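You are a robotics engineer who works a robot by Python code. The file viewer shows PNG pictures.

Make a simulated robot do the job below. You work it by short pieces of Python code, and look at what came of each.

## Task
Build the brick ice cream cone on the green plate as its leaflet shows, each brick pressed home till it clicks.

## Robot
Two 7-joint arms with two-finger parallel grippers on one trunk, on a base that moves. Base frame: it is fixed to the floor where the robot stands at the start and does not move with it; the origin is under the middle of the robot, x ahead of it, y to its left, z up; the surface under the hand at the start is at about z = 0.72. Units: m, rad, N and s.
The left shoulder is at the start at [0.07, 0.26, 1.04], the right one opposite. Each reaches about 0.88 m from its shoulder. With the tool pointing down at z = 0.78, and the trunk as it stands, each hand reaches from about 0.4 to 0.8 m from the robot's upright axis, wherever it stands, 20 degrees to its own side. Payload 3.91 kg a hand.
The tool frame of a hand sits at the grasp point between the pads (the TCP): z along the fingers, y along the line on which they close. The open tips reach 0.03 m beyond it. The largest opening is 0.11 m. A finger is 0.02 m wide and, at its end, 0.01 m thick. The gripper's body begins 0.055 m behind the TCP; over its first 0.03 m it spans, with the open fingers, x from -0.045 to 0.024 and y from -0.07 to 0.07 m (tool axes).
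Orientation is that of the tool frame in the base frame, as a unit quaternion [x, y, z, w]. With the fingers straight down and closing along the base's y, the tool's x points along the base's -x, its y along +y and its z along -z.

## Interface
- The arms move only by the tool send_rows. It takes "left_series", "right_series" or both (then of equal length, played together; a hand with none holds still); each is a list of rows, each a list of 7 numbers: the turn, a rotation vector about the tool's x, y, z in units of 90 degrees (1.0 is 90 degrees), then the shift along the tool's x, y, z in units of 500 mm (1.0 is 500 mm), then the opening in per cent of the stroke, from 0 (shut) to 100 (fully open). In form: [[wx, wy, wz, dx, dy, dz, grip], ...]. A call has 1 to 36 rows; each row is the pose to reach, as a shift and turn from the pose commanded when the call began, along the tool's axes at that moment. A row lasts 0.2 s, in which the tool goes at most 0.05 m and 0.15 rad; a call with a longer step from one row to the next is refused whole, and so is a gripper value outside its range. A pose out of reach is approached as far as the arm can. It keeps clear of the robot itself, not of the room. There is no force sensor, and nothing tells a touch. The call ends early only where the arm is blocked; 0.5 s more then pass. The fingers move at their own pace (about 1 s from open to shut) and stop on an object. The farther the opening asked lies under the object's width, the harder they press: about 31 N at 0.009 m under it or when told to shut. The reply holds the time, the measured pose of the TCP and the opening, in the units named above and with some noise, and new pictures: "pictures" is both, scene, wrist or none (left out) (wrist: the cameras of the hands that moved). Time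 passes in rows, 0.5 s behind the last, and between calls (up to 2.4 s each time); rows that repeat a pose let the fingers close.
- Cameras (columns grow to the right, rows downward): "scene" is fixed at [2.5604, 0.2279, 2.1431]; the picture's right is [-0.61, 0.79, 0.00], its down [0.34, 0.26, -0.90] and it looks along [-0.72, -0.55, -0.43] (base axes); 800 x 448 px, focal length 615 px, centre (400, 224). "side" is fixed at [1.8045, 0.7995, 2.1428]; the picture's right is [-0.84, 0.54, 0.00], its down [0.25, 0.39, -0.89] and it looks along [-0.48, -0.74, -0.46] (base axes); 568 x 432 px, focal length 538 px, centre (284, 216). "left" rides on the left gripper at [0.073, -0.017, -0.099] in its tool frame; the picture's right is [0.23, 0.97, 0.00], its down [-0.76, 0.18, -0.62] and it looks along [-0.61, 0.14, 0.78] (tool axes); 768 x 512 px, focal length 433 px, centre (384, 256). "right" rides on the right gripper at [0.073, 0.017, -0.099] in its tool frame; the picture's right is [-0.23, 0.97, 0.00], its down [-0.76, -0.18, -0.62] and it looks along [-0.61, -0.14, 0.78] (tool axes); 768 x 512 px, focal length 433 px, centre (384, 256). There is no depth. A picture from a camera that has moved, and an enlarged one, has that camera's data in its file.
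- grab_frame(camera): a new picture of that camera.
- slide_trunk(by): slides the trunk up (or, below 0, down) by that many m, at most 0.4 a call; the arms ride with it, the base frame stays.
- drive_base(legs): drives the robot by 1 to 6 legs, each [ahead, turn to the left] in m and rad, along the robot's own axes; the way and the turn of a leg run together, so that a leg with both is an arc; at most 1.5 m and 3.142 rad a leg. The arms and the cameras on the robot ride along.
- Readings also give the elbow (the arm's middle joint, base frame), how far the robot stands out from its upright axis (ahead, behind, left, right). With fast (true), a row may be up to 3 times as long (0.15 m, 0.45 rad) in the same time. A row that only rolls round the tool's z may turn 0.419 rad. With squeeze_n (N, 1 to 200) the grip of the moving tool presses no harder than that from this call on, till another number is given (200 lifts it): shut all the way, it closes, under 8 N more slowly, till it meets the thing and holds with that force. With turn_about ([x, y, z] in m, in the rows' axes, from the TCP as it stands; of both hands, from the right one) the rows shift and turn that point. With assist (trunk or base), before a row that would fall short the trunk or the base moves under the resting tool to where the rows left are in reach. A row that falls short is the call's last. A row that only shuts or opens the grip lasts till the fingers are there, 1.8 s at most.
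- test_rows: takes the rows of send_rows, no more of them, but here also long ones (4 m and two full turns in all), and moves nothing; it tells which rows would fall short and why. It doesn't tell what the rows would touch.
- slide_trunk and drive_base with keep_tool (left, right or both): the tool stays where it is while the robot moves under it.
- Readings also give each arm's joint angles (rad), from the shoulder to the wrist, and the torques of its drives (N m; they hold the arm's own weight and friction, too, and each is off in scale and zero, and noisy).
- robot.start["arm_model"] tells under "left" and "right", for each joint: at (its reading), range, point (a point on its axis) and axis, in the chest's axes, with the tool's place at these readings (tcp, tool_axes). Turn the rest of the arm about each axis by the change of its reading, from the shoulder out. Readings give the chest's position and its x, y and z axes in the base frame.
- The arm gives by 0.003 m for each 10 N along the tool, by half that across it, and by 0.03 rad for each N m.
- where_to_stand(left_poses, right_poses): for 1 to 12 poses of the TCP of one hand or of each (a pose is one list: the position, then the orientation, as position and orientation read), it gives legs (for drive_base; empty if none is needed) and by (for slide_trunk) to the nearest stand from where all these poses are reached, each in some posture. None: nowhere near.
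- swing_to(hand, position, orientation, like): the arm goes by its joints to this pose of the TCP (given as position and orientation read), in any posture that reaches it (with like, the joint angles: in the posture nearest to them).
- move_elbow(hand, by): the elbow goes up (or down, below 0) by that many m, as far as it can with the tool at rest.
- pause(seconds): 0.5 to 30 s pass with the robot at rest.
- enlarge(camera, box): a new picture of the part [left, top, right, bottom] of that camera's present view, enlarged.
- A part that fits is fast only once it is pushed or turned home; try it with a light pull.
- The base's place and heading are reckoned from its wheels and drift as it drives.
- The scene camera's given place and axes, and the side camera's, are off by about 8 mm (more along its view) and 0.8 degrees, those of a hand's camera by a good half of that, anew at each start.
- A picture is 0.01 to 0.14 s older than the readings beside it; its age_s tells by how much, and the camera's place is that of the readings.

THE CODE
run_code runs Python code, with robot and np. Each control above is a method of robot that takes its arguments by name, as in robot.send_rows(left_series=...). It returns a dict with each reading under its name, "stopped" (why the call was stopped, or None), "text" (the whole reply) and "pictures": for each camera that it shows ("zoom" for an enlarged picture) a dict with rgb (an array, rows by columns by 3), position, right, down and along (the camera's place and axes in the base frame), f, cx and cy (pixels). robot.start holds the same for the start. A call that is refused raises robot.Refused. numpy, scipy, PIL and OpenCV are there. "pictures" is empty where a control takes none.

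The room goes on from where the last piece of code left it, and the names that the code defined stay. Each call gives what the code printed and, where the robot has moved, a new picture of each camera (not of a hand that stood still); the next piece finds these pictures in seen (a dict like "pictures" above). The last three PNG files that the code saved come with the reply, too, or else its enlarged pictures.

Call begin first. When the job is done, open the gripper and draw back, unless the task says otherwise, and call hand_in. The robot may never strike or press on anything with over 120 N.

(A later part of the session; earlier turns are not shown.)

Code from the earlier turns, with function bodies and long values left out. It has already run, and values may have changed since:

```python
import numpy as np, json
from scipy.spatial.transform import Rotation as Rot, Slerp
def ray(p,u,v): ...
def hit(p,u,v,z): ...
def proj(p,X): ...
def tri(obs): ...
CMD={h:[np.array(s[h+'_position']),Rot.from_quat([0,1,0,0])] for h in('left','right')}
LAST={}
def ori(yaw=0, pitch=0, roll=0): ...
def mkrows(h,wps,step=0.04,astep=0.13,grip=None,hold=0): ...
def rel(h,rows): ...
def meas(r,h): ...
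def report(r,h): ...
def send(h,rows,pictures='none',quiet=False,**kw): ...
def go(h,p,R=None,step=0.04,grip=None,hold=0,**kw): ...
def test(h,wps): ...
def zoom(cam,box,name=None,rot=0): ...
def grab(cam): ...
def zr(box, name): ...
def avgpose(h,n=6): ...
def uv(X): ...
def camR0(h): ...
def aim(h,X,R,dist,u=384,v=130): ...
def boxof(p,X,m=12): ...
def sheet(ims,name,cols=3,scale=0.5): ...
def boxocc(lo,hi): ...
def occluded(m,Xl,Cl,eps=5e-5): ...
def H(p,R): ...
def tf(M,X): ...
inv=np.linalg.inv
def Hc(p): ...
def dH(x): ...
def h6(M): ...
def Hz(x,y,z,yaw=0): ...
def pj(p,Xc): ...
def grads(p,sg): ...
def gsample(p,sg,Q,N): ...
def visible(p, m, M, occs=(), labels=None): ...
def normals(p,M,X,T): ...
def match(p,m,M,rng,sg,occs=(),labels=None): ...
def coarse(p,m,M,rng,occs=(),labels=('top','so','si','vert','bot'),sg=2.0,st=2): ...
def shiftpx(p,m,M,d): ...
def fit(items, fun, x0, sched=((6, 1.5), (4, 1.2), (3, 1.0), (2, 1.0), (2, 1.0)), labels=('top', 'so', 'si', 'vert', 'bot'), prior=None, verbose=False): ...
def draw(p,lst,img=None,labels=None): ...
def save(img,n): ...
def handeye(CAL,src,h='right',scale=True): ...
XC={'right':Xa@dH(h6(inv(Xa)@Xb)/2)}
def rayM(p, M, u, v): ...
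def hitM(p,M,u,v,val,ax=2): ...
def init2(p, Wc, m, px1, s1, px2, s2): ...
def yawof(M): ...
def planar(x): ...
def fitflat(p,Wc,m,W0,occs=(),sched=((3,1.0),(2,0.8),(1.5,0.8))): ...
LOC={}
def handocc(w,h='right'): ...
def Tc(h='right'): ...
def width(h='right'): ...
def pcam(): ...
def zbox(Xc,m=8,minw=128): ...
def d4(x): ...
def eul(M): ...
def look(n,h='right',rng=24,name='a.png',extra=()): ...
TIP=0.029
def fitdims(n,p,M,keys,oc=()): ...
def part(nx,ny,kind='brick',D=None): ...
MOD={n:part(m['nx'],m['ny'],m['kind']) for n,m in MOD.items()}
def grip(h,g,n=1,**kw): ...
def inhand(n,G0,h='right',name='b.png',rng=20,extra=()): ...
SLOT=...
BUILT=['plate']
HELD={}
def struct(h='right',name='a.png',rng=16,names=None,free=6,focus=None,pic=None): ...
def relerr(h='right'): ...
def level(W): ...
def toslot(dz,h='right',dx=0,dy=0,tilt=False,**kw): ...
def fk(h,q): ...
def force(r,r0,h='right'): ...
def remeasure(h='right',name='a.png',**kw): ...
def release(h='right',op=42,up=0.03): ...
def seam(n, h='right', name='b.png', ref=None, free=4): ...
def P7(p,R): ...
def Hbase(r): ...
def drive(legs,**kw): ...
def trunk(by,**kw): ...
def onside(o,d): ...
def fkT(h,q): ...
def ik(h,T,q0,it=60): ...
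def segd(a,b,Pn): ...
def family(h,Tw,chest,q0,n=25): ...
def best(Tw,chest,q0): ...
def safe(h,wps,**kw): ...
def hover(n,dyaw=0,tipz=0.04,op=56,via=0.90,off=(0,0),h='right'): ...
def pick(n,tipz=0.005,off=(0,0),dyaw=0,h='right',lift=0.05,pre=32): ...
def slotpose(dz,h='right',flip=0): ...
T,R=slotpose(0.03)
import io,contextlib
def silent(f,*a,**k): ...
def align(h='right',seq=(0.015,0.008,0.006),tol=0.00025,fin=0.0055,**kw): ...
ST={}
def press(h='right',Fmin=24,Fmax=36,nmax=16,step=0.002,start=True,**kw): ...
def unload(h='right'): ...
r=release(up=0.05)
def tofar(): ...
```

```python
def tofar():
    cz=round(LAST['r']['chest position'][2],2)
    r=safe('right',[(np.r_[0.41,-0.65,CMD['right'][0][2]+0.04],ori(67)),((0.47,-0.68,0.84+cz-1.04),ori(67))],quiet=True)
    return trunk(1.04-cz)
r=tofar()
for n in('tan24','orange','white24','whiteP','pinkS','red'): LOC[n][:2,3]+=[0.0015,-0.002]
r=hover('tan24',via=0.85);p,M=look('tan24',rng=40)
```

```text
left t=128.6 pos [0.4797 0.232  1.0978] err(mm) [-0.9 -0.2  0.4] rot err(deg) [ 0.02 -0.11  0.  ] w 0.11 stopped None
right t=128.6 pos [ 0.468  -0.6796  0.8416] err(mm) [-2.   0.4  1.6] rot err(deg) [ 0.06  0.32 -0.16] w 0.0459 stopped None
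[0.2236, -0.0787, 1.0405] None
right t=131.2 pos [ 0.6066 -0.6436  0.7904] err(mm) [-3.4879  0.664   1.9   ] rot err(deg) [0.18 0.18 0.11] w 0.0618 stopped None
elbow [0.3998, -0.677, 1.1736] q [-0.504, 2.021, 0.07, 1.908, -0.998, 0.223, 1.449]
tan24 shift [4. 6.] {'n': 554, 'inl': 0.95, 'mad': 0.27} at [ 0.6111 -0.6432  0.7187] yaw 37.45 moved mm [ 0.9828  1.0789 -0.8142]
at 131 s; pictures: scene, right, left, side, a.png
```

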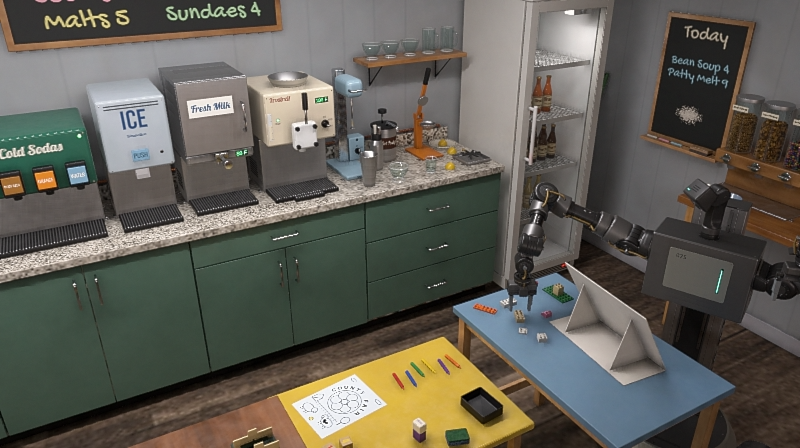

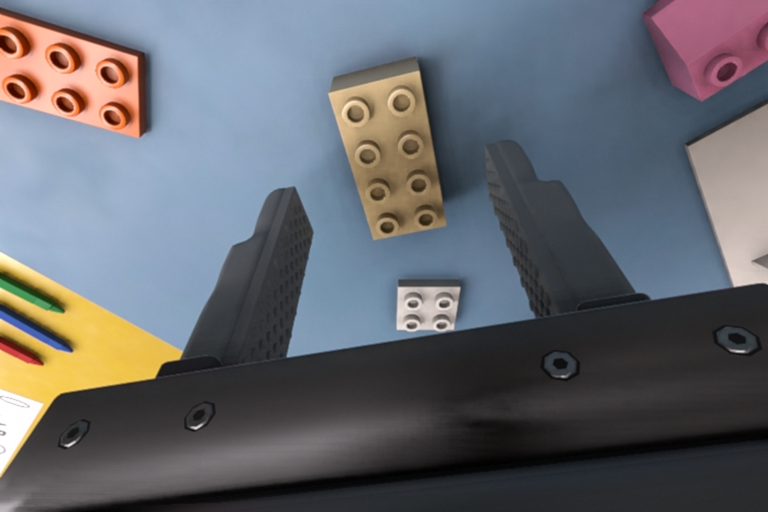

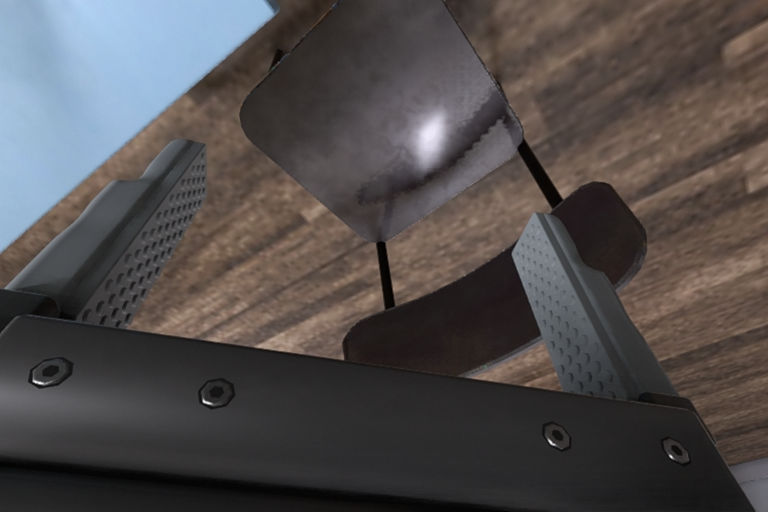

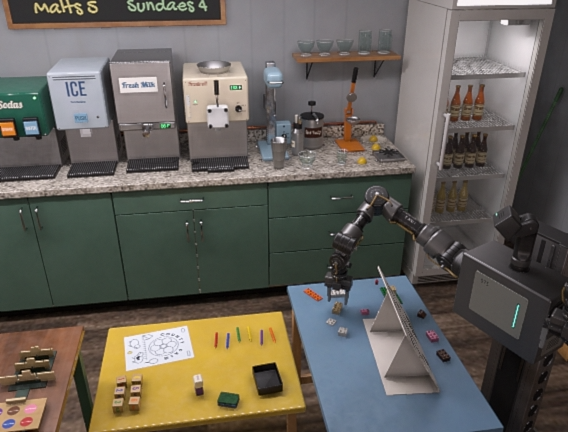

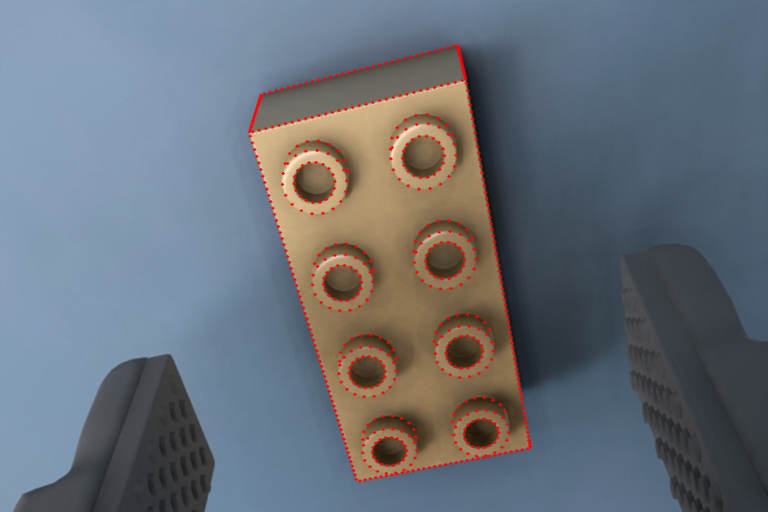

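```python
G=pick('tan24',tipz=0.004)
def toplate(cz,dz=0.025):
    r=safe('right',[((0.47,-0.68,0.83),ori(67))],quiet=True)
    r=trunk(cz-round(r['chest position'][2],2))
    T,R=slotpose(dz)
    r=safe('right',[(np.r_[0.42,-0.65,T[2]+0.06],R),(T+[0,0,0.02],R),(T,R)],hold=2);print(r['right_joint angles'],r['right_elbow'])
    struct(rng=24);return relerr()
E=toplate(1.24)
E=align()
```

```text
tan24 shift [14.  0.] {'n': 548, 'inl': 0.95, 'mad': 0.25} at [ 0.6102 -0.6413  0.7184] yaw 37.31 moved mm [-0.8611  1.9276 -0.2529]
tan24 shift [-2.  4.] {'n': 549, 'inl': 0.93, 'mad': 0.28} at [ 0.6105 -0.6414  0.719 ] yaw 37.66 moved mm [ 0.3358 -0.1547  0.5705]
tan24 shift [-2.  0.] {'n': 546, 'inl': 0.94, 'mad': 0.3} at [ 0.6109 -0.6416  0.7186] yaw 37.52 moved mm [ 0.372  -0.1443 -0.3992]
before closing, in tool mm [ 0.7936 -0.3415 33.3992]
right t=135.3 pos [ 0.6082 -0.6415  0.753 ] err(mm) [-3.1372 -0.6988  0.9965] rot err(deg) [0.18 0.18 0.04] w 0.0309 stopped None
right t=136.5 pos [ 0.6094 -0.6406  0.8036] err(mm) [-1.9372  0.2012  1.5965] rot err(deg) [0.18 0.18 0.04] w 0.0309 stopped None
tan24 in hand: shift [0. 2.] {'n': 477, 'inl': 0.92, 'mad': 0.28} pos(tool) mm [ 0.675   0.116  33.1938] eul [ 0.0765 -0.0421 -0.0305]
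left t=140.8 pos [0.4802 0.2325 1.2975] err(mm) [-0.4  0.3  0.1] rot err(deg) [0. 0. 0.] w 0.11 stopped None
right t=140.8 pos [ 0.4656 -0.6796  1.0307] err(mm) [-4.4  0.4  0.7] rot err(deg) [-0.1  -0.06 -0.1 ] w 0.0309 stopped None
[0.2245, -0.0781, 1.2398] None
right t=143.2 pos [ 0.3483 -0.5893  0.8231] err(mm) [-0.6659  2.116   1.5567] rot err(deg) [ 0.19  0.13 -0.34] w 0.0309 stopped None
[0.257, 1.777, -1.489, 2.302, -0.382, -0.485, 0.614] [0.2865, -0.7165, 1.286]
 struct: shift [ 6. -8.] {'n': 553, 'inl': 0.95, 'mad': 0.27} at [ 0.3459 -0.5923  0.7183] eul [-0.29 -0.3  66.85]
 >> tan24 vs slot: mm [ 1.71 -2.66 25.24] deg [ 0.36  0.25 -0.05]
tan24 in hand: shift [0. 0.] {'n': 477, 'inl': 0.9, 'mad': 0.28} pos(tool) mm [ 0.8417  0.0268 33.1306] eul [-0.1553  0.0374 -0.0178]
 struct: shift [-2.  8.] {'n': 482, 'inl': 0.95, 'mad': 0.27} at [ 0.3471 -0.5912  0.7197] eul [ 0.32  0.18 66.97]
 >> tan24 vs slot: mm [-1.96  1.26 13.58] deg [-0.47 -0.15 -0.12]
 struct: shift [-4.  0.] {'n': 468, 'inl': 0.94, 'mad': 0.24} at [ 0.3477 -0.5917  0.7195] eul [ 0.26  0.05 67.1 ]
 >> tan24 vs slot: mm [0.31 0.72 8.2 ] deg [-0.41 -0.01 -0.13]
 struct: shift [-2.  0.] {'n': 466, 'inl': 0.97, 'mad': 0.23} at [ 0.3481 -0.5922  0.7194] eul [ 0.35  0.32 66.75]
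 >> tan24 vs slot: mm [0.01 0.65 6.08] deg [-0.51 -0.28  0.35]
 struct: shift [-2. -2.] {'n': 458, 'inl': 0.93, 'mad': 0.25} at [ 0.348  -0.5927  0.7187] eul [ 0.29  0.16 66.88]
 >> tan24 vs slot: mm [0.69 0.02 6.24] deg [-0.45 -0.12 -0.12]
 struct: shift [2. 2.] {'n': 478, 'inl': 0.95, 'mad': 0.27} at [ 0.3478 -0.592   0.7183] eul [-0.09 -0.16 67.  ]
 >> tan24 vs slot: mm [-0.33 -0.77  5.89] deg [-0.07  0.19 -0.12]
 struct: shift [0. 0.] {'n': 458, 'inl': 0.95, 'mad': 0.27} at [ 0.3477 -0.5921  0.718 ] eul [ 0.37  0.22 66.66]
 >> tan24 vs slot: mm [-0.19  0.34  5.8 ] deg [-0.52 -0.19  0.34]
 struct: shift [-2.  2.] {'n': 457, 'inl': 0.95, 'mad': 0.26} at [ 0.3481 -0.592   0.7178] eul [ 0.28  0.14 66.77]
 >> tan24 vs slot: mm [-0.12  0.28  5.62] deg [-0.43 -0.11 -0.12]
 struct: shift [-2.  0.] {'n': 458, 'inl': 0.95, 'mad': 0.26} at [ 0.3484 -0.592   0.7178] eul [ 0.31  0.12 66.91]
 >> tan24 vs slot: mm [-0.11  0.32  5.57] deg [-0.47 -0.09 -0.14]
 struct: shift [ 0. -2.] {'n': 459, 'inl': 0.94, 'mad': 0.23} at [ 0.348  -0.5925  0.7178] eul [ 0.26  0.09 67.07]
 >> tan24 vs slot: mm [ 0.59 -0.27  5.45] deg [-0.42 -0.05 -0.16]
at 149 s; pictures: scene, right, left, side, b.png, a.png
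```

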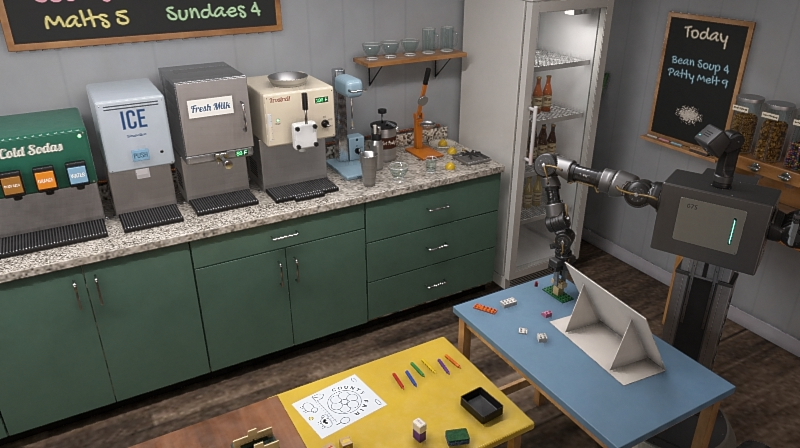

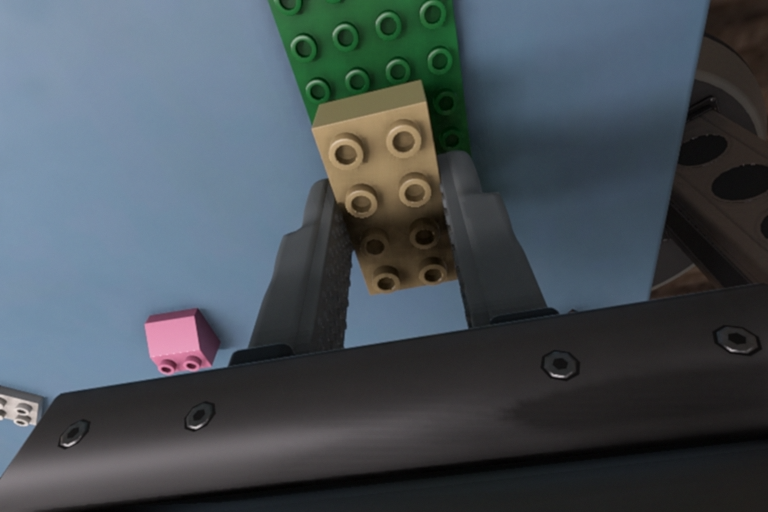

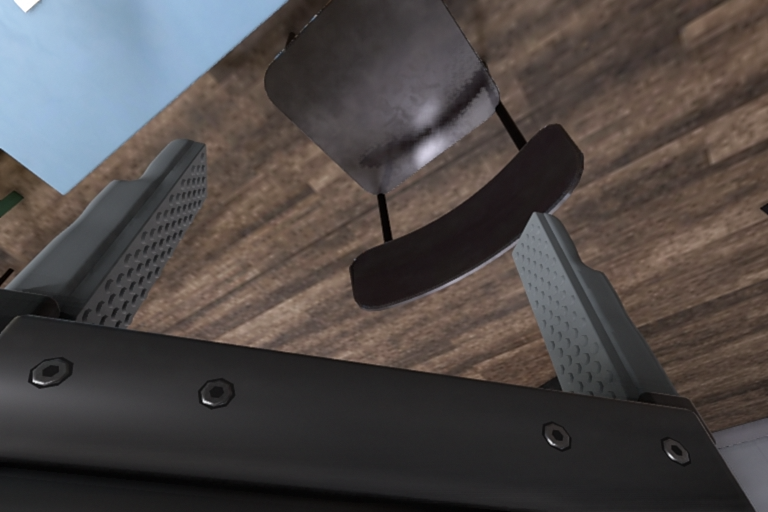

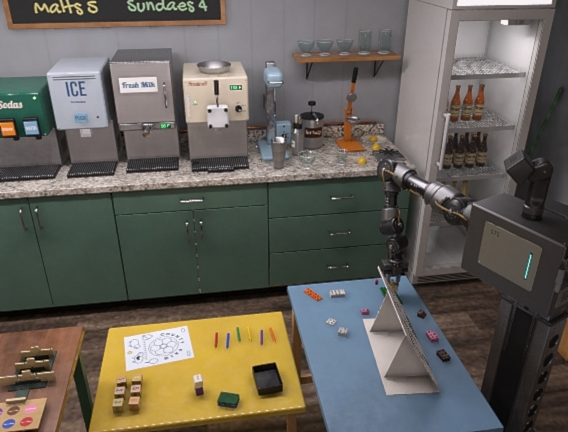

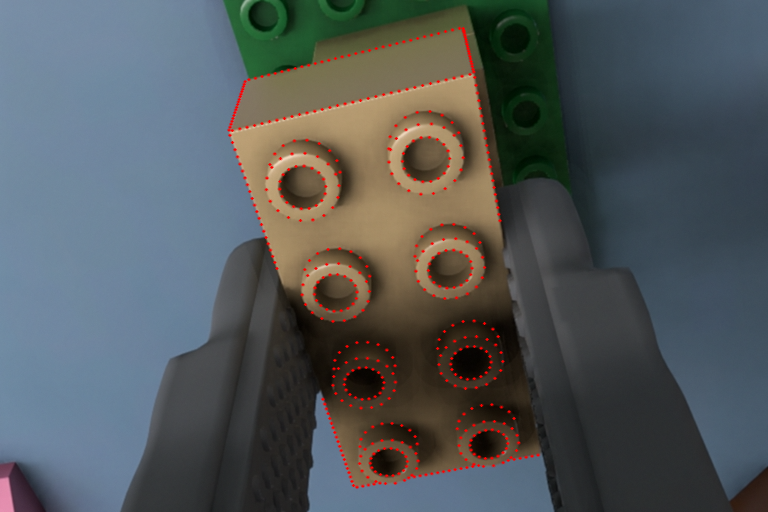

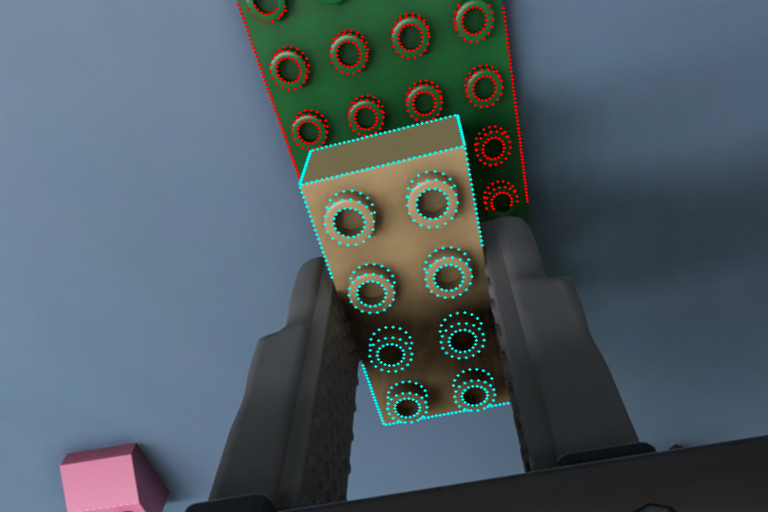

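```python
def struct(h='right',name='a.png',rng=16,names=None,wt=6.0,focus=None):
    Wc=Tc(h)@XC[h];M=inv(Wc)@LOC['plate'];oc0=handocc(width(h),h)
    if h in HELD: n,G=HELD[h];oc0=oc0+[(MOD[n],inv(XC[h])@G)]
    names=names or BUILT
    def occs(M,n): return oc0+[(MOD[k],M@SLOT[k]) for k in BUILT if k!=n]
    full=dict(pcam(),rgb=np.zeros((512,768,1)))
    pts=np.vstack([tf(M@SLOT[n],MOD[n]['X'][visible(full,MOD[n],M@SLOT[n],occs(M,n))]) for n in (focus or names)])
    p=zoom(h,zbox(pts,8))
    def items(M): return [(p,MOD[n],occs(M,n)) for n in names]
    qs=[];Ns=[]
    for (p_,m,oc),n in zip(items(M),names):
        v=visible(p,m,M@SLOT[n],oc,('top','so','si','vert','bot'))
        if v.any(): q,N=normals(p,M@SLOT[n],m['X'][v],m['T'][v]);qs.append(q);Ns.append(N)
    rr=2*round(rng*p['f']/800/2);q=np.vstack(qs);N=np.vstack(Ns);g=np.arange(-rr,rr+.1,2);D=np.array([(a,b) for a in g for b in g])
    d=D[np.sqrt(gsample(p,2.0,q[:,None]+D[None],N)).mean(0).argmax()]
    M=M.copy();M[:2,3]+=d*pts[:,2].mean()/p['f']
    piv=SLOT[names[-1]];pinv=inv(piv)
    x,info=fit(items(M),lambda x:[M@piv@d4(x)@pinv@SLOT[n] for n in names],np.zeros(4),sched=((8,1.6),(5,1.2)));M=M@piv@d4(x)@pinv
    # level prior from the measured tool orientation
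    Rm=meas(LAST['r'],h)[1].as_matrix();Rc=Hc(p)[:3,:3]@camR0(h).T;Rt=Rot.from_matrix([Rm,Rc]).mean().as_matrix()@XC[h][:3,:3]
    pr=lambda x:np.repeat(np.degrees((Rt@(M@piv@dH(x)@pinv)[:3,2])[:2]),30)*wt/np.sqrt(30)
    x,info=fit(items(M),lambda x:[M@piv@dH(x)@pinv@SLOT[n] for n in names],np.zeros(6),sched=((4,1.2),(3,1),(2,1),(2,1)),prior=pr);M=M@piv@dH(x)@pinv
    W=Wc@M;print(' struct: shift',d,info,'at',W[:3,3],'eul',eul(W).round(2))
    LOC['plate']=W;LAST['p']=p
    if name:
        img=draw(p,[(m,M@SLOT[n],oc,(255,0,0)) for (p_,m,oc),n in zip(items(M),names)])
        if h in HELD: img=draw(p,[(MOD[HELD[h][0]],inv(XC[h])@HELD[h][1],handocc(width(h),h),(0,255,255))],img)
        save(img,name)
    return W
for wt in(0,6,15,40): struct(wt=wt);E=relerr()
def nudge(E,dz,gain=0.6,h='right'):
    n,G=HELD[h];S=LOC['plate']@SLOT[n]
    d=S[:3,:3]@np.r_[-gain*E[:2,3],dz-E[2,3]];a=-gain*yawof(E) if abs(yawof(E))>0.12 else 0
    R=Rot.from_euler('z',a,degrees=True)*CMD[h][1];c=tf(Tc(h),[G[:3,3]])[0]+d
    return go(h,c-R.apply(G[:3,3]),R,step=0.01,hold=1,quiet=True)
def align(h='right',seq=(0.016,0.011,0.008,0.006),tol=0.0003,fin=0.0055,**kw):
    n,G=HELD[h];HELD[h]=(n,inhand(n,G,h,rng=10));E=silent(relerr,h)
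    for i,dz in enumerate(seq):
        nudge(E,dz,0.8 if i==0 else 0.6,h);struct(h,**kw);E=relerr(h)
    for k in range(8):
        if np.abs(E[:2,3]).max()<tol and abs(yawof(E))<0.3: break
        nudge(E,fin,0.5,h);struct(h,**kw);E=relerr(h)
    return E
```

```text
struct: shift [0. 0.] {'n': 482, 'inl': 0.91, 'mad': 0.39} at [ 0.3481 -0.5924  0.7181] eul [-0.25 -0.16 67.02]
 >> tan24 vs slot: mm [ 0.73 -0.65  5.19] deg [ 0.09  0.19 -0.11]
 struct: shift [0. 0.] {'n': 481, 'inl': 0.9, 'mad': 0.41} at [ 0.3481 -0.5924  0.718 ] eul [-0.22 -0.01 67.02]
 >> tan24 vs slot: mm [ 0.63 -0.64  5.25] deg [ 0.07  0.04 -0.11]
 struct: shift [0. 0.] {'n': 480, 'inl': 0.89, 'mad': 0.4} at [ 0.3481 -0.5925  0.718 ] eul [-0.18  0.11 67.03]
 >> tan24 vs slot: mm [ 0.55 -0.61  5.3 ] deg [ 0.02 -0.07 -0.12]
 struct: shift [0. 0.] {'n': 479, 'inl': 0.89, 'mad': 0.4} at [ 0.3481 -0.5925  0.718 ] eul [-0.12  0.14 67.03]
 >> tan24 vs slot: mm [ 0.53 -0.57  5.32] deg [-0.03 -0.11 -0.12]
at 149 s; pictures: a.png
```

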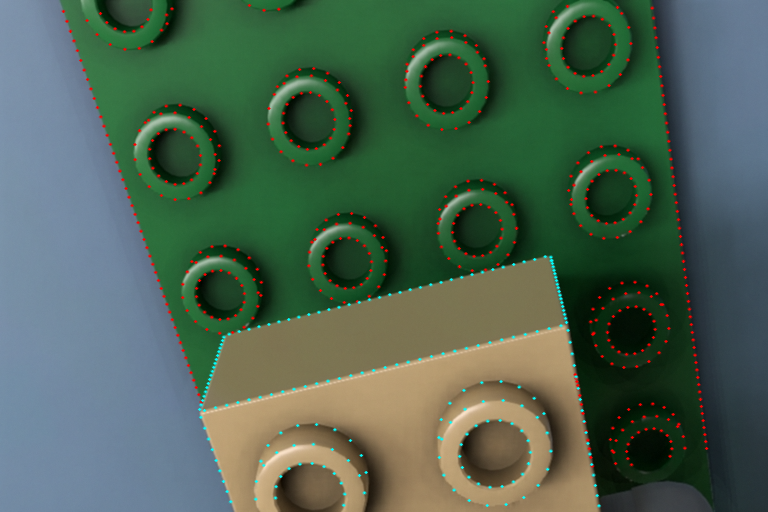

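```python
struct.__defaults__=('right','a.png',16,None,15.0,None)
E=align(seq=())
if np.abs(E[:2,3]).max()<0.0004: E=press()
```

```text
tan24 in hand: shift [0. 0.] {'n': 477, 'inl': 0.95, 'mad': 0.28} pos(tool) mm [ 0.9643  0.1071 32.984 ] eul [-0.0134  0.1474 -0.0559]
 struct: shift [ 4. -4.] {'n': 483, 'inl': 0.91, 'mad': 0.35} at [ 0.3476 -0.5926  0.7181] eul [-0.1   0.1  66.64]
 >> tan24 vs slot: mm [ 0.56 -0.59  5.34] deg [0.09 0.04 0.31]
 struct: shift [0. 4.] {'n': 459, 'inl': 0.91, 'mad': 0.34} at [ 0.3478 -0.5922  0.7185] eul [-0.05  0.14 66.45]
 >> tan24 vs slot: mm [-0.18 -0.2   5.12] deg [0.04 0.01 0.35]
 struct: shift [0. 4.] {'n': 461, 'inl': 0.92, 'mad': 0.37} at [ 0.3478 -0.5919  0.719 ] eul [-0.09  0.13 66.77]
 >> tan24 vs slot: mm [-0.38 -0.25  4.97] deg [ 0.08  0.02 -0.14]
 struct: shift [-6. -2.] {'n': 480, 'inl': 0.88, 'mad': 0.39} at [ 0.3483 -0.5924  0.7187] eul [-0.01  0.16 66.88]
 >> tan24 vs slot: mm [0.01 0.55 5.83] deg [ 0.   -0.01 -0.19]
 struct: shift [2. 2.] {'n': 462, 'inl': 0.92, 'mad': 0.34} at [ 0.3482 -0.5919  0.7186] eul [-0.05  0.15 66.94]
 >> tan24 vs slot: mm [-0.41 -0.05  5.6 ] deg [ 0.04 -0.   -0.15]
 struct: shift [2. 2.] {'n': 462, 'inl': 0.91, 'mad': 0.34} at [ 0.348  -0.5914  0.7184] eul [-0.02  0.14 67.03]
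 >> tan24 vs slot: mm [-0.53 -0.33  5.64] deg [ 0.01  0.01 -0.16]
 struct: shift [  0. -12.] {'n': 461, 'inl': 0.89, 'mad': 0.37} at [ 0.3477 -0.5923  0.7175] eul [-0.07  0.09 66.59]
 >> tan24 vs slot: mm [ 0.72 -0.1   6.49] deg [0.06 0.06 0.36]
 struct: shift [-2.  8.] {'n': 477, 'inl': 0.93, 'mad': 0.36} at [ 0.3483 -0.5918  0.7179] eul [-0.08  0.13 66.93]
 >> tan24 vs slot: mm [-0.41  0.26  5.09] deg [ 0.07  0.02 -0.17]
at 153 s; pictures: scene, side, b.png, a.png
```

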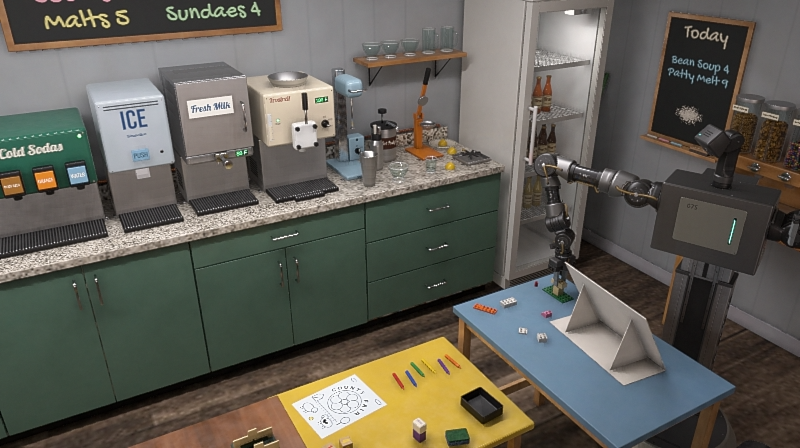

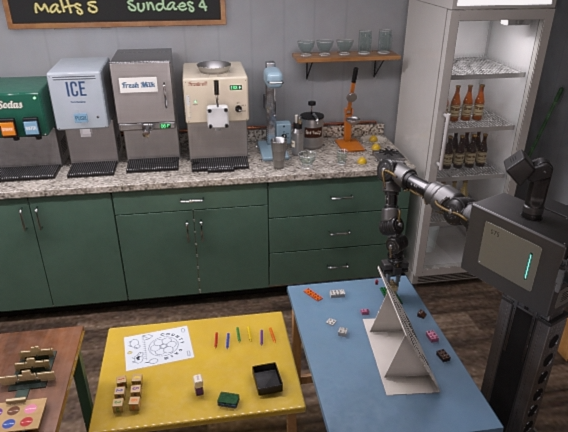

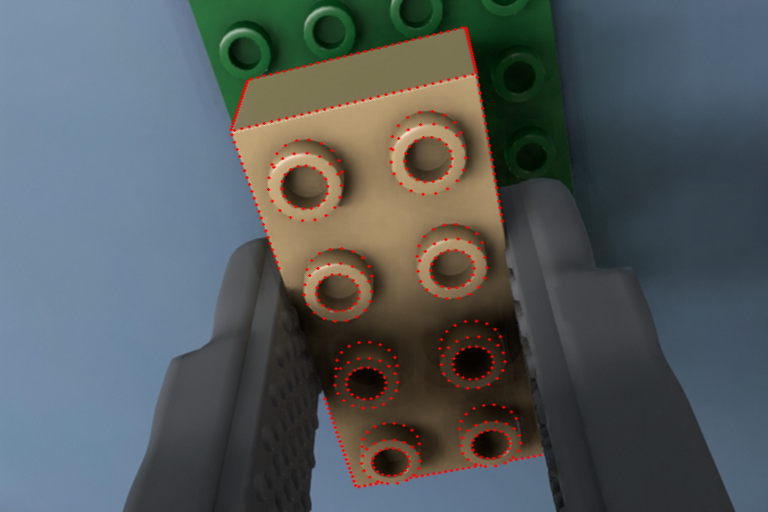

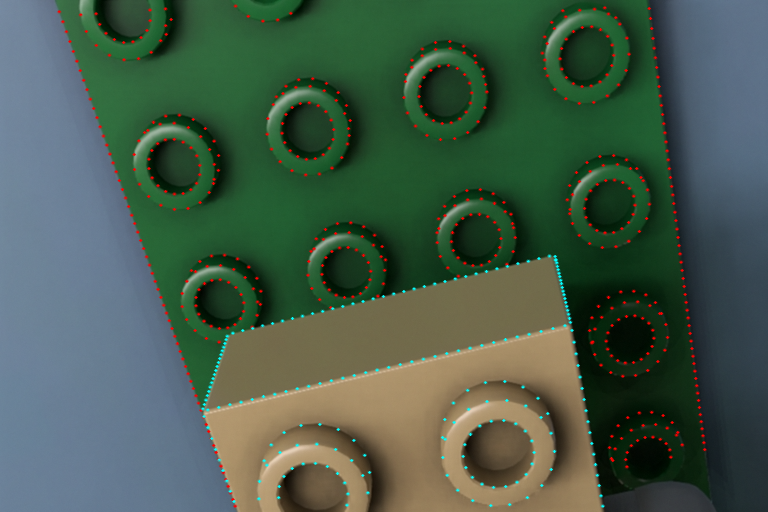

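```python
E=press(Fmin=24,Fmax=28)
```

```text
cmd 3.1 F [1.5 0.3 3.5] off mm [-0.17  0.05  3.8 ] deg [ 0.   -0.01 -0.19] slip -0.0 plate eul [-0.03  0.15 66.94] ['0.94', '0.96']
cmd 1.1 F [ 1.3 -0.2  7.7] off mm [-0.17  0.04  3.52] deg [-0.04  0.11 -0.19] slip -0.0 plate eul [ 0.02  0.03 66.93] ['0.95', '0.96']
cmd -0.9 F [ 1.2 -0.4 10.4] off mm [-0.16  0.04  2.18] deg [-0.12  0.17 -0.16] slip 0.0 plate eul [ 0.08 -0.03 66.89] ['0.95', '0.93']
cmd -2.9 F [ 2.  -1.5 11.8] off mm [-0.13  0.04  0.43] deg [-0.08  0.2  -0.15] slip 0.0 plate eul [ 0.02 -0.05 66.9 ] ['0.96', '0.94']
cmd -4.9 F [ 1.2 -1.6 14.8] off mm [-0.13  0.05  0.44] deg [-0.05  0.21 -0.15] slip 0.0 plate eul [-0.01 -0.06 66.89] ['0.94', '0.95']
cmd -6.9 F [ 1.6 -1.8 22.8] off mm [-0.09  0.05  0.38] deg [-0.06  0.29 -0.16] slip 0.0 plate eul [-0.   -0.14 66.9 ] ['0.95', '0.95']
cmd -8.9 F [ 3.4 -2.9 22.2] off mm [-0.15  0.1   0.4 ] deg [-0.06  0.17 -0.12] slip 0.1 plate eul [ 0.22 -0.03 66.87] ['0.94', '0.94']
cmd -10.9 F [ 2.  -2.4 27.4] off mm [-0.14  0.03  0.33] deg [-0.01  0.16 -0.14] slip 0.2 plate eul [ 0.22 -0.12 66.88] ['0.94', '0.94']
at 157 s; pictures: scene, right, left, side, b.png, a.png
```

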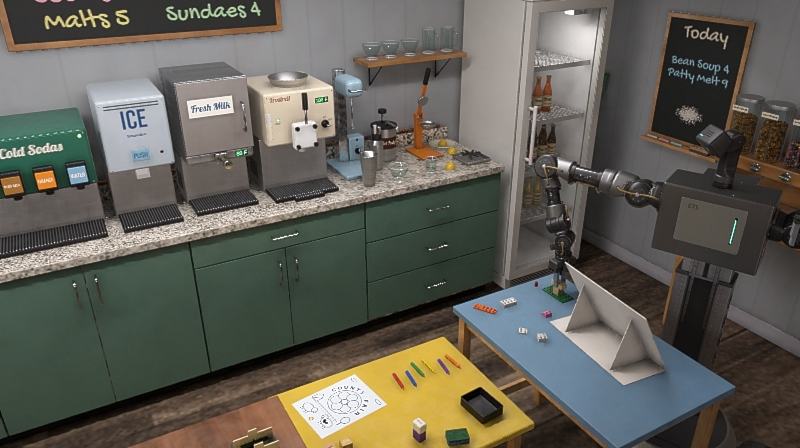

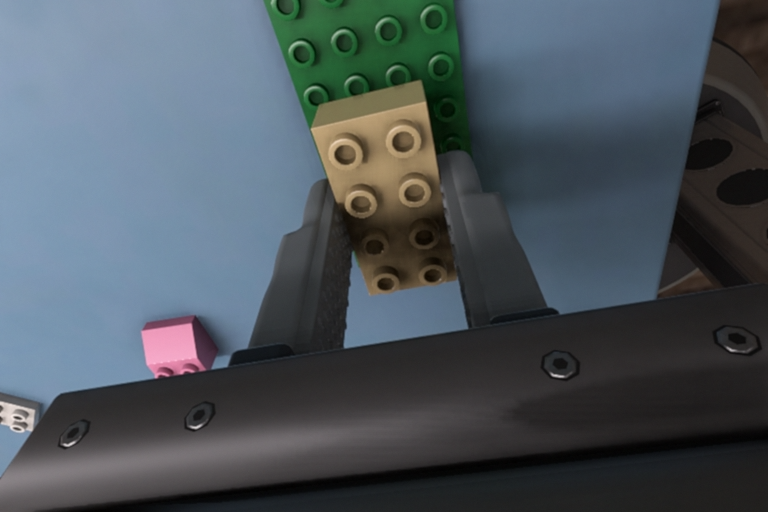

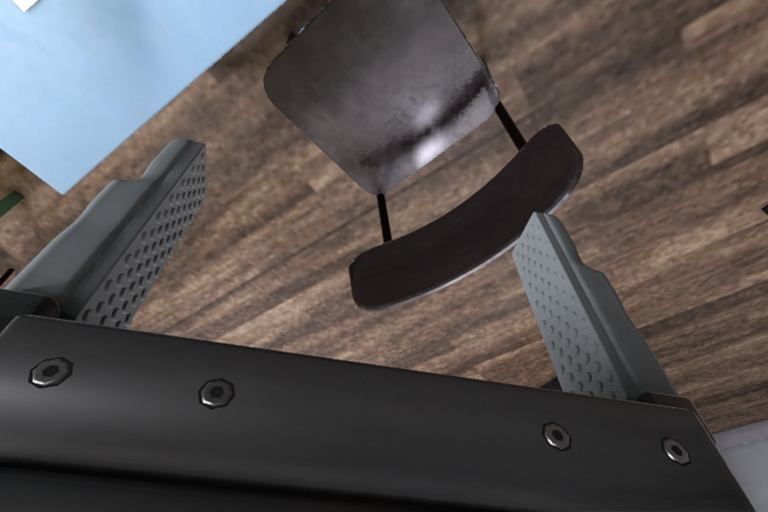

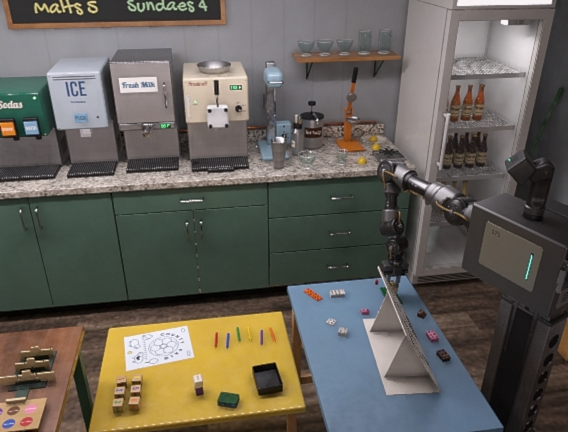

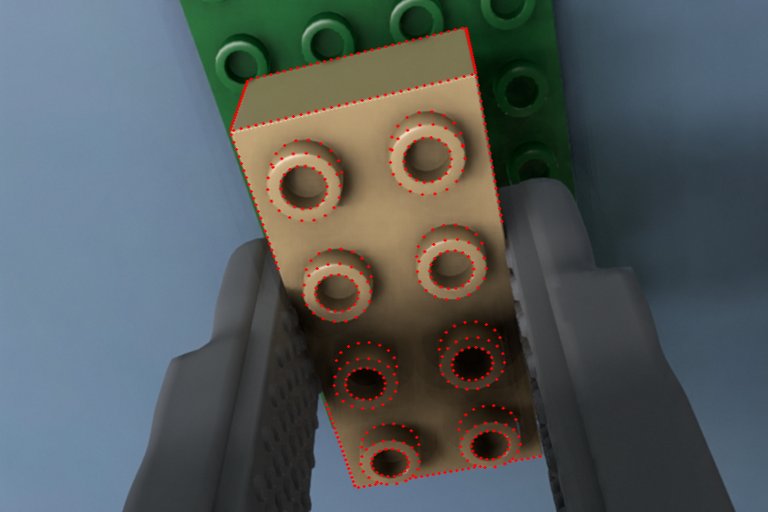

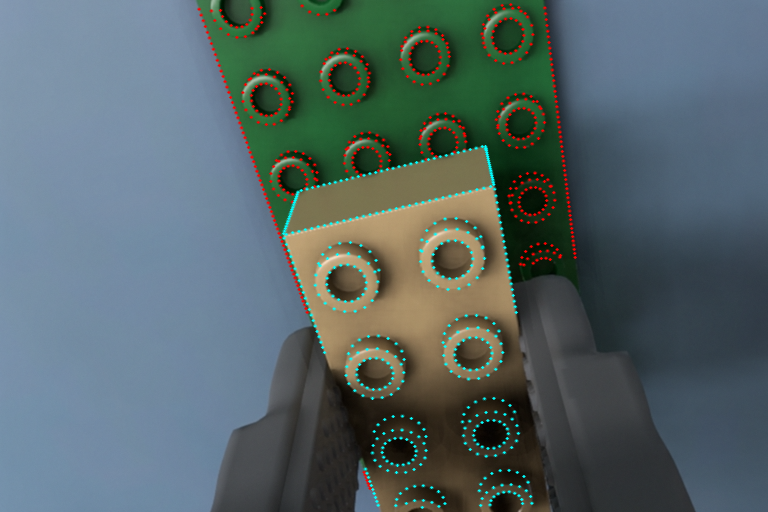

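```python
unload();r=release(up=0.04);struct(name='c.png')
r=tofar()
r=hover('orange',via=0.84,tipz=0.03);p,M=look('orange',rng=30)
```

```text
unloaded F [-0.5  0.2  2.2]
right t=159.7 pos [ 0.3438 -0.5916  0.8382] err(mm) [-4.5871 -0.523   2.3937] rot err(deg) [-0.16  0.03 -0.39] w 0.0457 stopped None
 struct: shift [-2.  4.] {'n': 1212, 'inl': 0.94, 'mad': 0.32} at [ 0.3486 -0.5914  0.7188] eul [ 0.17 -0.05 66.81]
left t=164.8 pos [0.4797 0.2318 1.0981] err(mm) [-0.9 -0.4  0.7] rot err(deg) [ 0.02 -0.11  0.  ] w 0.11 stopped None
right t=164.8 pos [ 0.4654 -0.6795  0.8404] err(mm) [-4.6  0.5  0.4] rot err(deg) [-0.06  0.1  -0.16] w 0.0457 stopped None
[0.2242, -0.0788, 1.0418] None
right t=167.7 pos [ 0.6329 -0.7862  0.7794] err(mm) [-3.6898  1.0944  0.9   ] rot err(deg) [ 0.01 -0.16 -0.13] w 0.0618 stopped None
elbow [0.4427, -0.6673, 1.1545] q [-0.737, 2.089, -0.047, 1.332, -0.798, 0.55, 0.072]
orange shift [ 6. 10.] {'n': 732, 'inl': 0.98, 'mad': 0.24} at [ 0.6357 -0.7845  0.7189] yaw 96.40 moved mm [-0.9131  2.758  -0.5584]
at 168 s; pictures: scene, right, left, side, c.png, a.png
```

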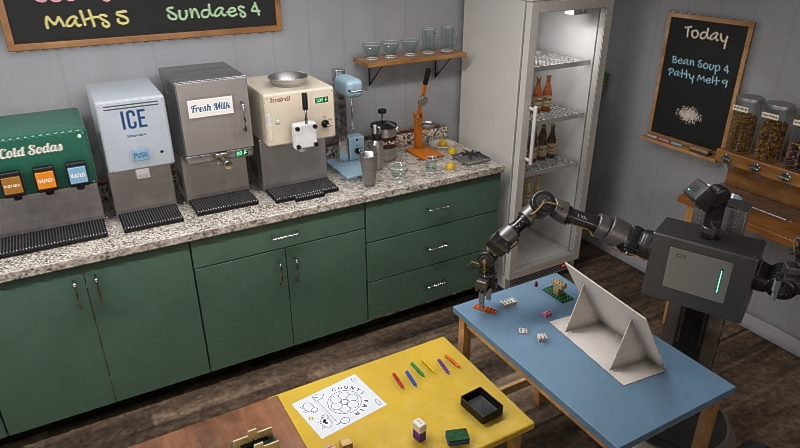

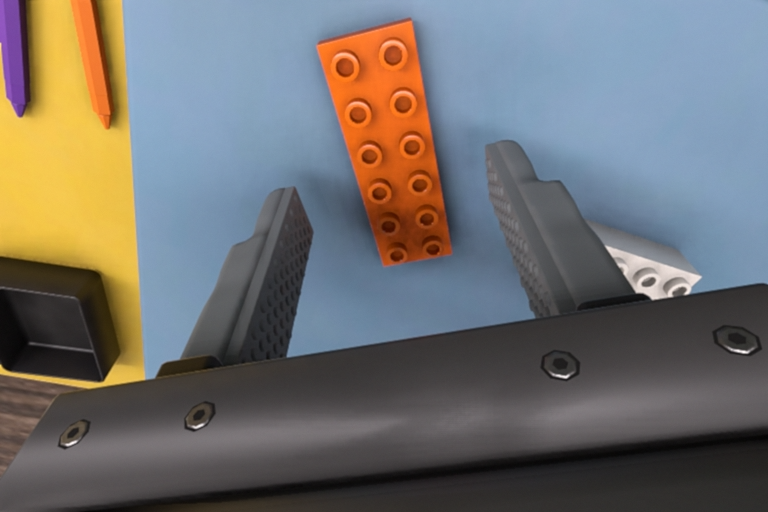

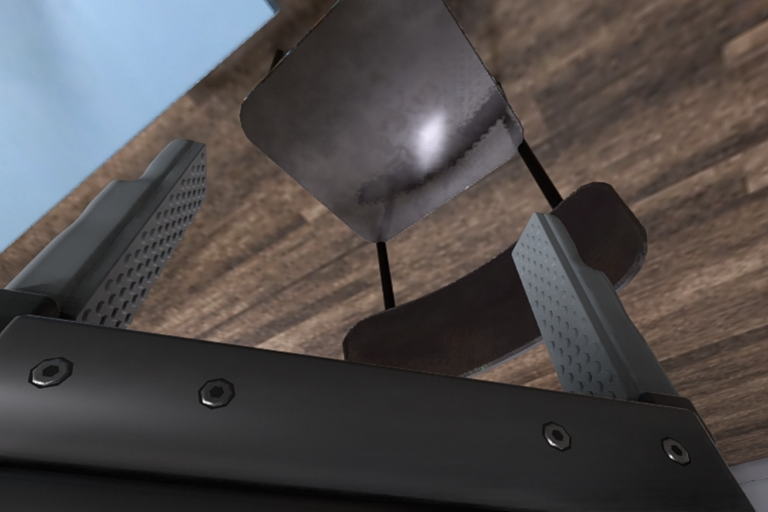

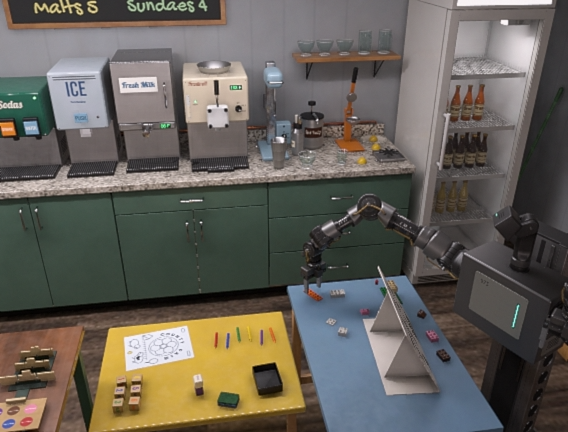

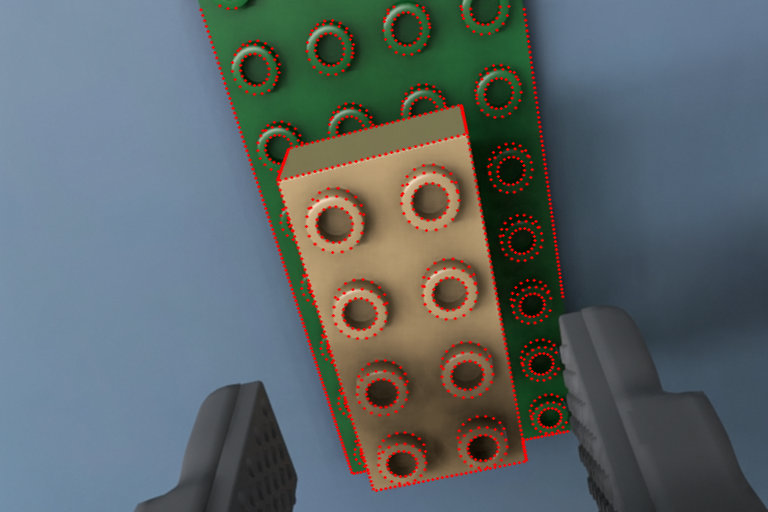

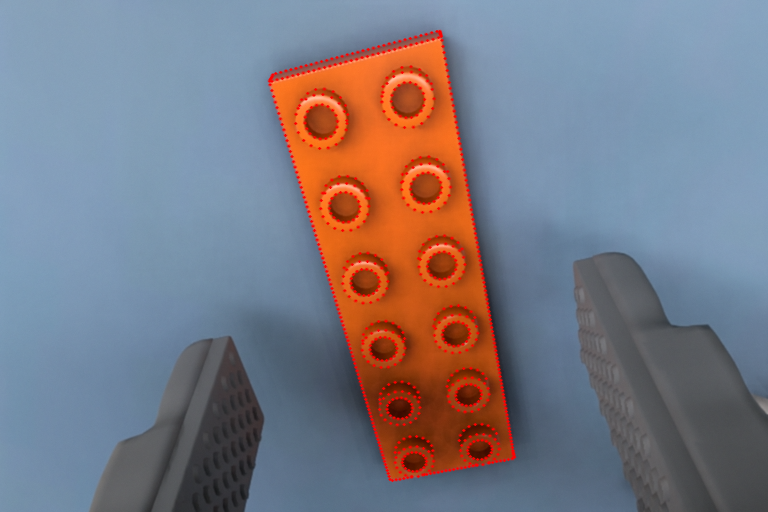

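```python
n='orange'
def atpart(n,zz,off=(0,0),dyaw=0,h='right',**kw):
    g=LOC[n];c=tf(g,[[off[0],off[1],0]])[0];R=ori(yawof(g)+dyaw)
    return go(h,np.r_[c[:2],g[2,3]+TIP+zz]-R.apply([0.001,0,0]),R,step=0.01,hold=2,quiet=True,**kw)
r=atpart(n,0.012,grip=42);look(n)
r=atpart(n,0.004);look(n);r0=r
for k in range(7):
    r=go('right',CMD['right'][0]-[0,0,0.0008],hold=1,quiet=True);silent(look,n)
    F=force(r,r0);G0=inv(Tc())@LOC[n];print(G0[:3,3]*1000,F.round(1))
    if F[2]>3.0: break
```

```text
orange shift [4. 0.] {'n': 726, 'inl': 0.97, 'mad': 0.27} at [ 0.635  -0.7847  0.7195] yaw 96.19 moved mm [-0.6777 -0.1237  0.5481]
orange shift [-2.  4.] {'n': 824, 'inl': 0.98, 'mad': 0.31} at [ 0.6354 -0.7843  0.72  ] yaw 96.52 moved mm [0.4413 0.3867 0.4745]
[ 0.5151 -0.2276 31.4856] [-0.9  0.9  2.3]
[ 1.2002 -0.6586 31.1133] [-1.   0.6  2.4]
[ 1.1899 -0.5392 30.2077] [-0.2  0.6  1.6]
[ 1.3223 -0.6064 30.1487] [ 0.7 -1.   2.7]
[ 1.3414 -0.6142 30.159 ] [ 0.3 -0.9  3.3]
at 172 s; pictures: scene, right, side, a.png
```

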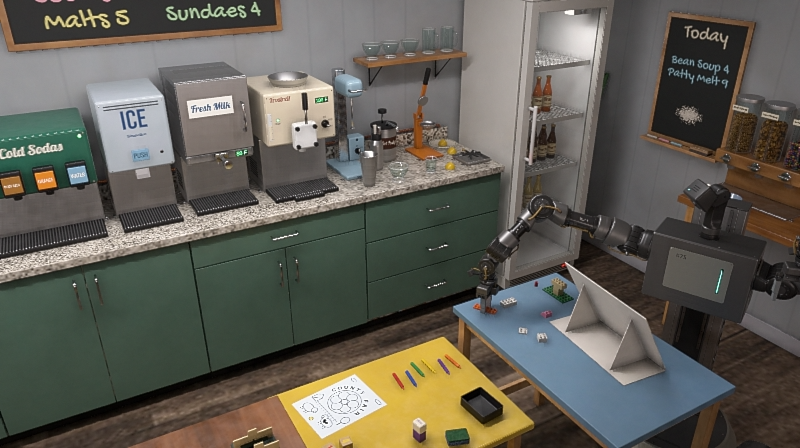

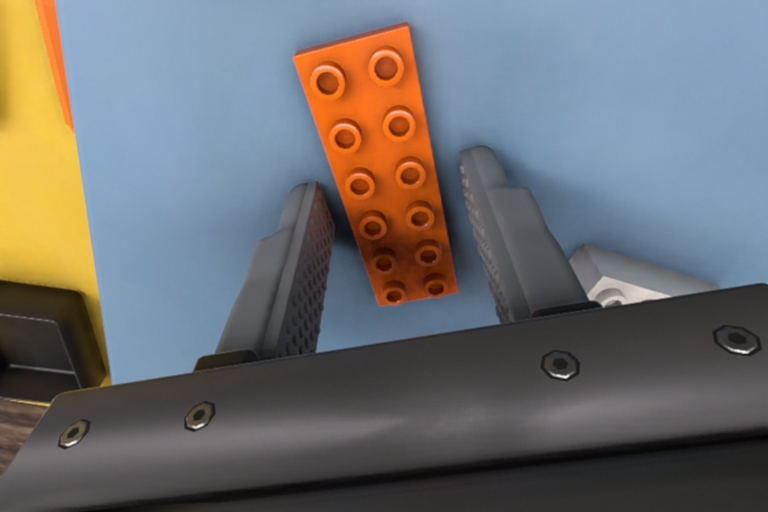

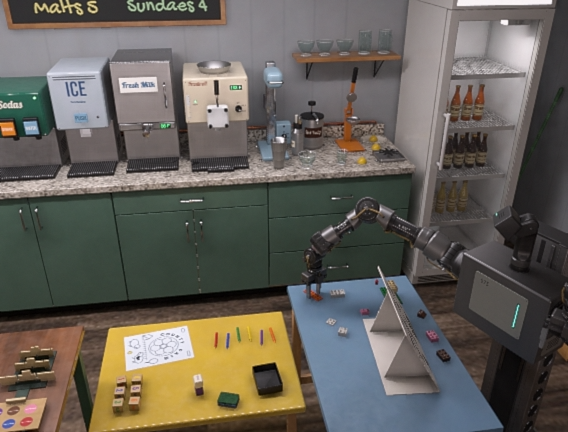

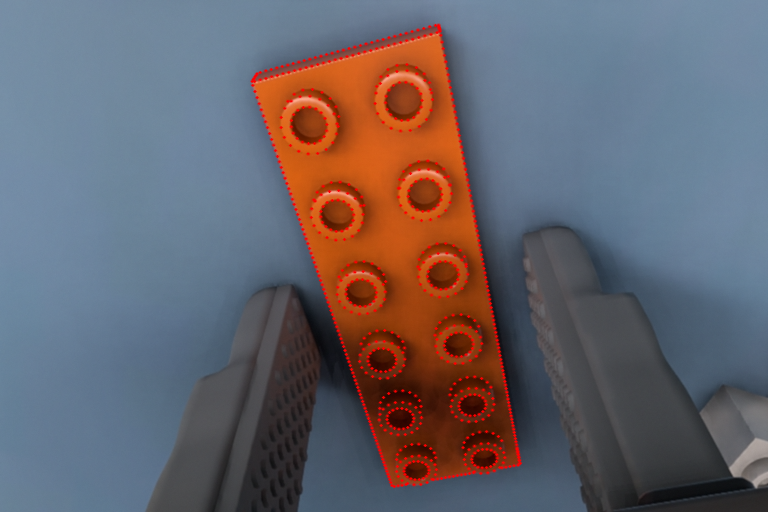

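```python
for k in range(5):
    r=go('right',CMD['right'][0]+[0,0,0.0016 if k==0 else 0.0005],hold=1,quiet=True);silent(look,n)
    G0=inv(Tc())@LOC[n];print(G0[:3,3]*1000)
    if G0[2,3]>0.0305: break
grip('right',32,quiet=True);r=grip('right',0)
r=go('right',CMD['right'][0]+[0,0,0.05],step=0.012,hold=1)
G0[1,3]=0;G=inhand(n,G0);HELD['right']=(n,G)
```

```text
[ 1.0182 -1.2686 30.1844]
[ 0.8746 -1.3803 30.2427]
[ 0.8263 -1.3997 30.2394]
[ 0.6726 -1.5521 30.9645]
right t=175.4 pos [ 0.6304 -0.7838  0.7508] err(mm) [-4.4912 -0.1341 -0.7897] rot err(deg) [ 0.01 -0.16 -0.19] w 0.0306 stopped None
right t=177.0 pos [ 0.6297 -0.7828  0.8011] err(mm) [-5.1912  0.8659 -0.4897] rot err(deg) [ 0.01 -0.16 -0.19] w 0.0306 stopped None
orange in hand: shift [0. 2.] {'n': 673, 'inl': 0.96, 'mad': 0.26} pos(tool) mm [ 0.2451  0.1182 30.8465] eul [ 0.589  -0.1909  0.463 ]
at 177 s; pictures: scene, right, side, a.png, b.png
```

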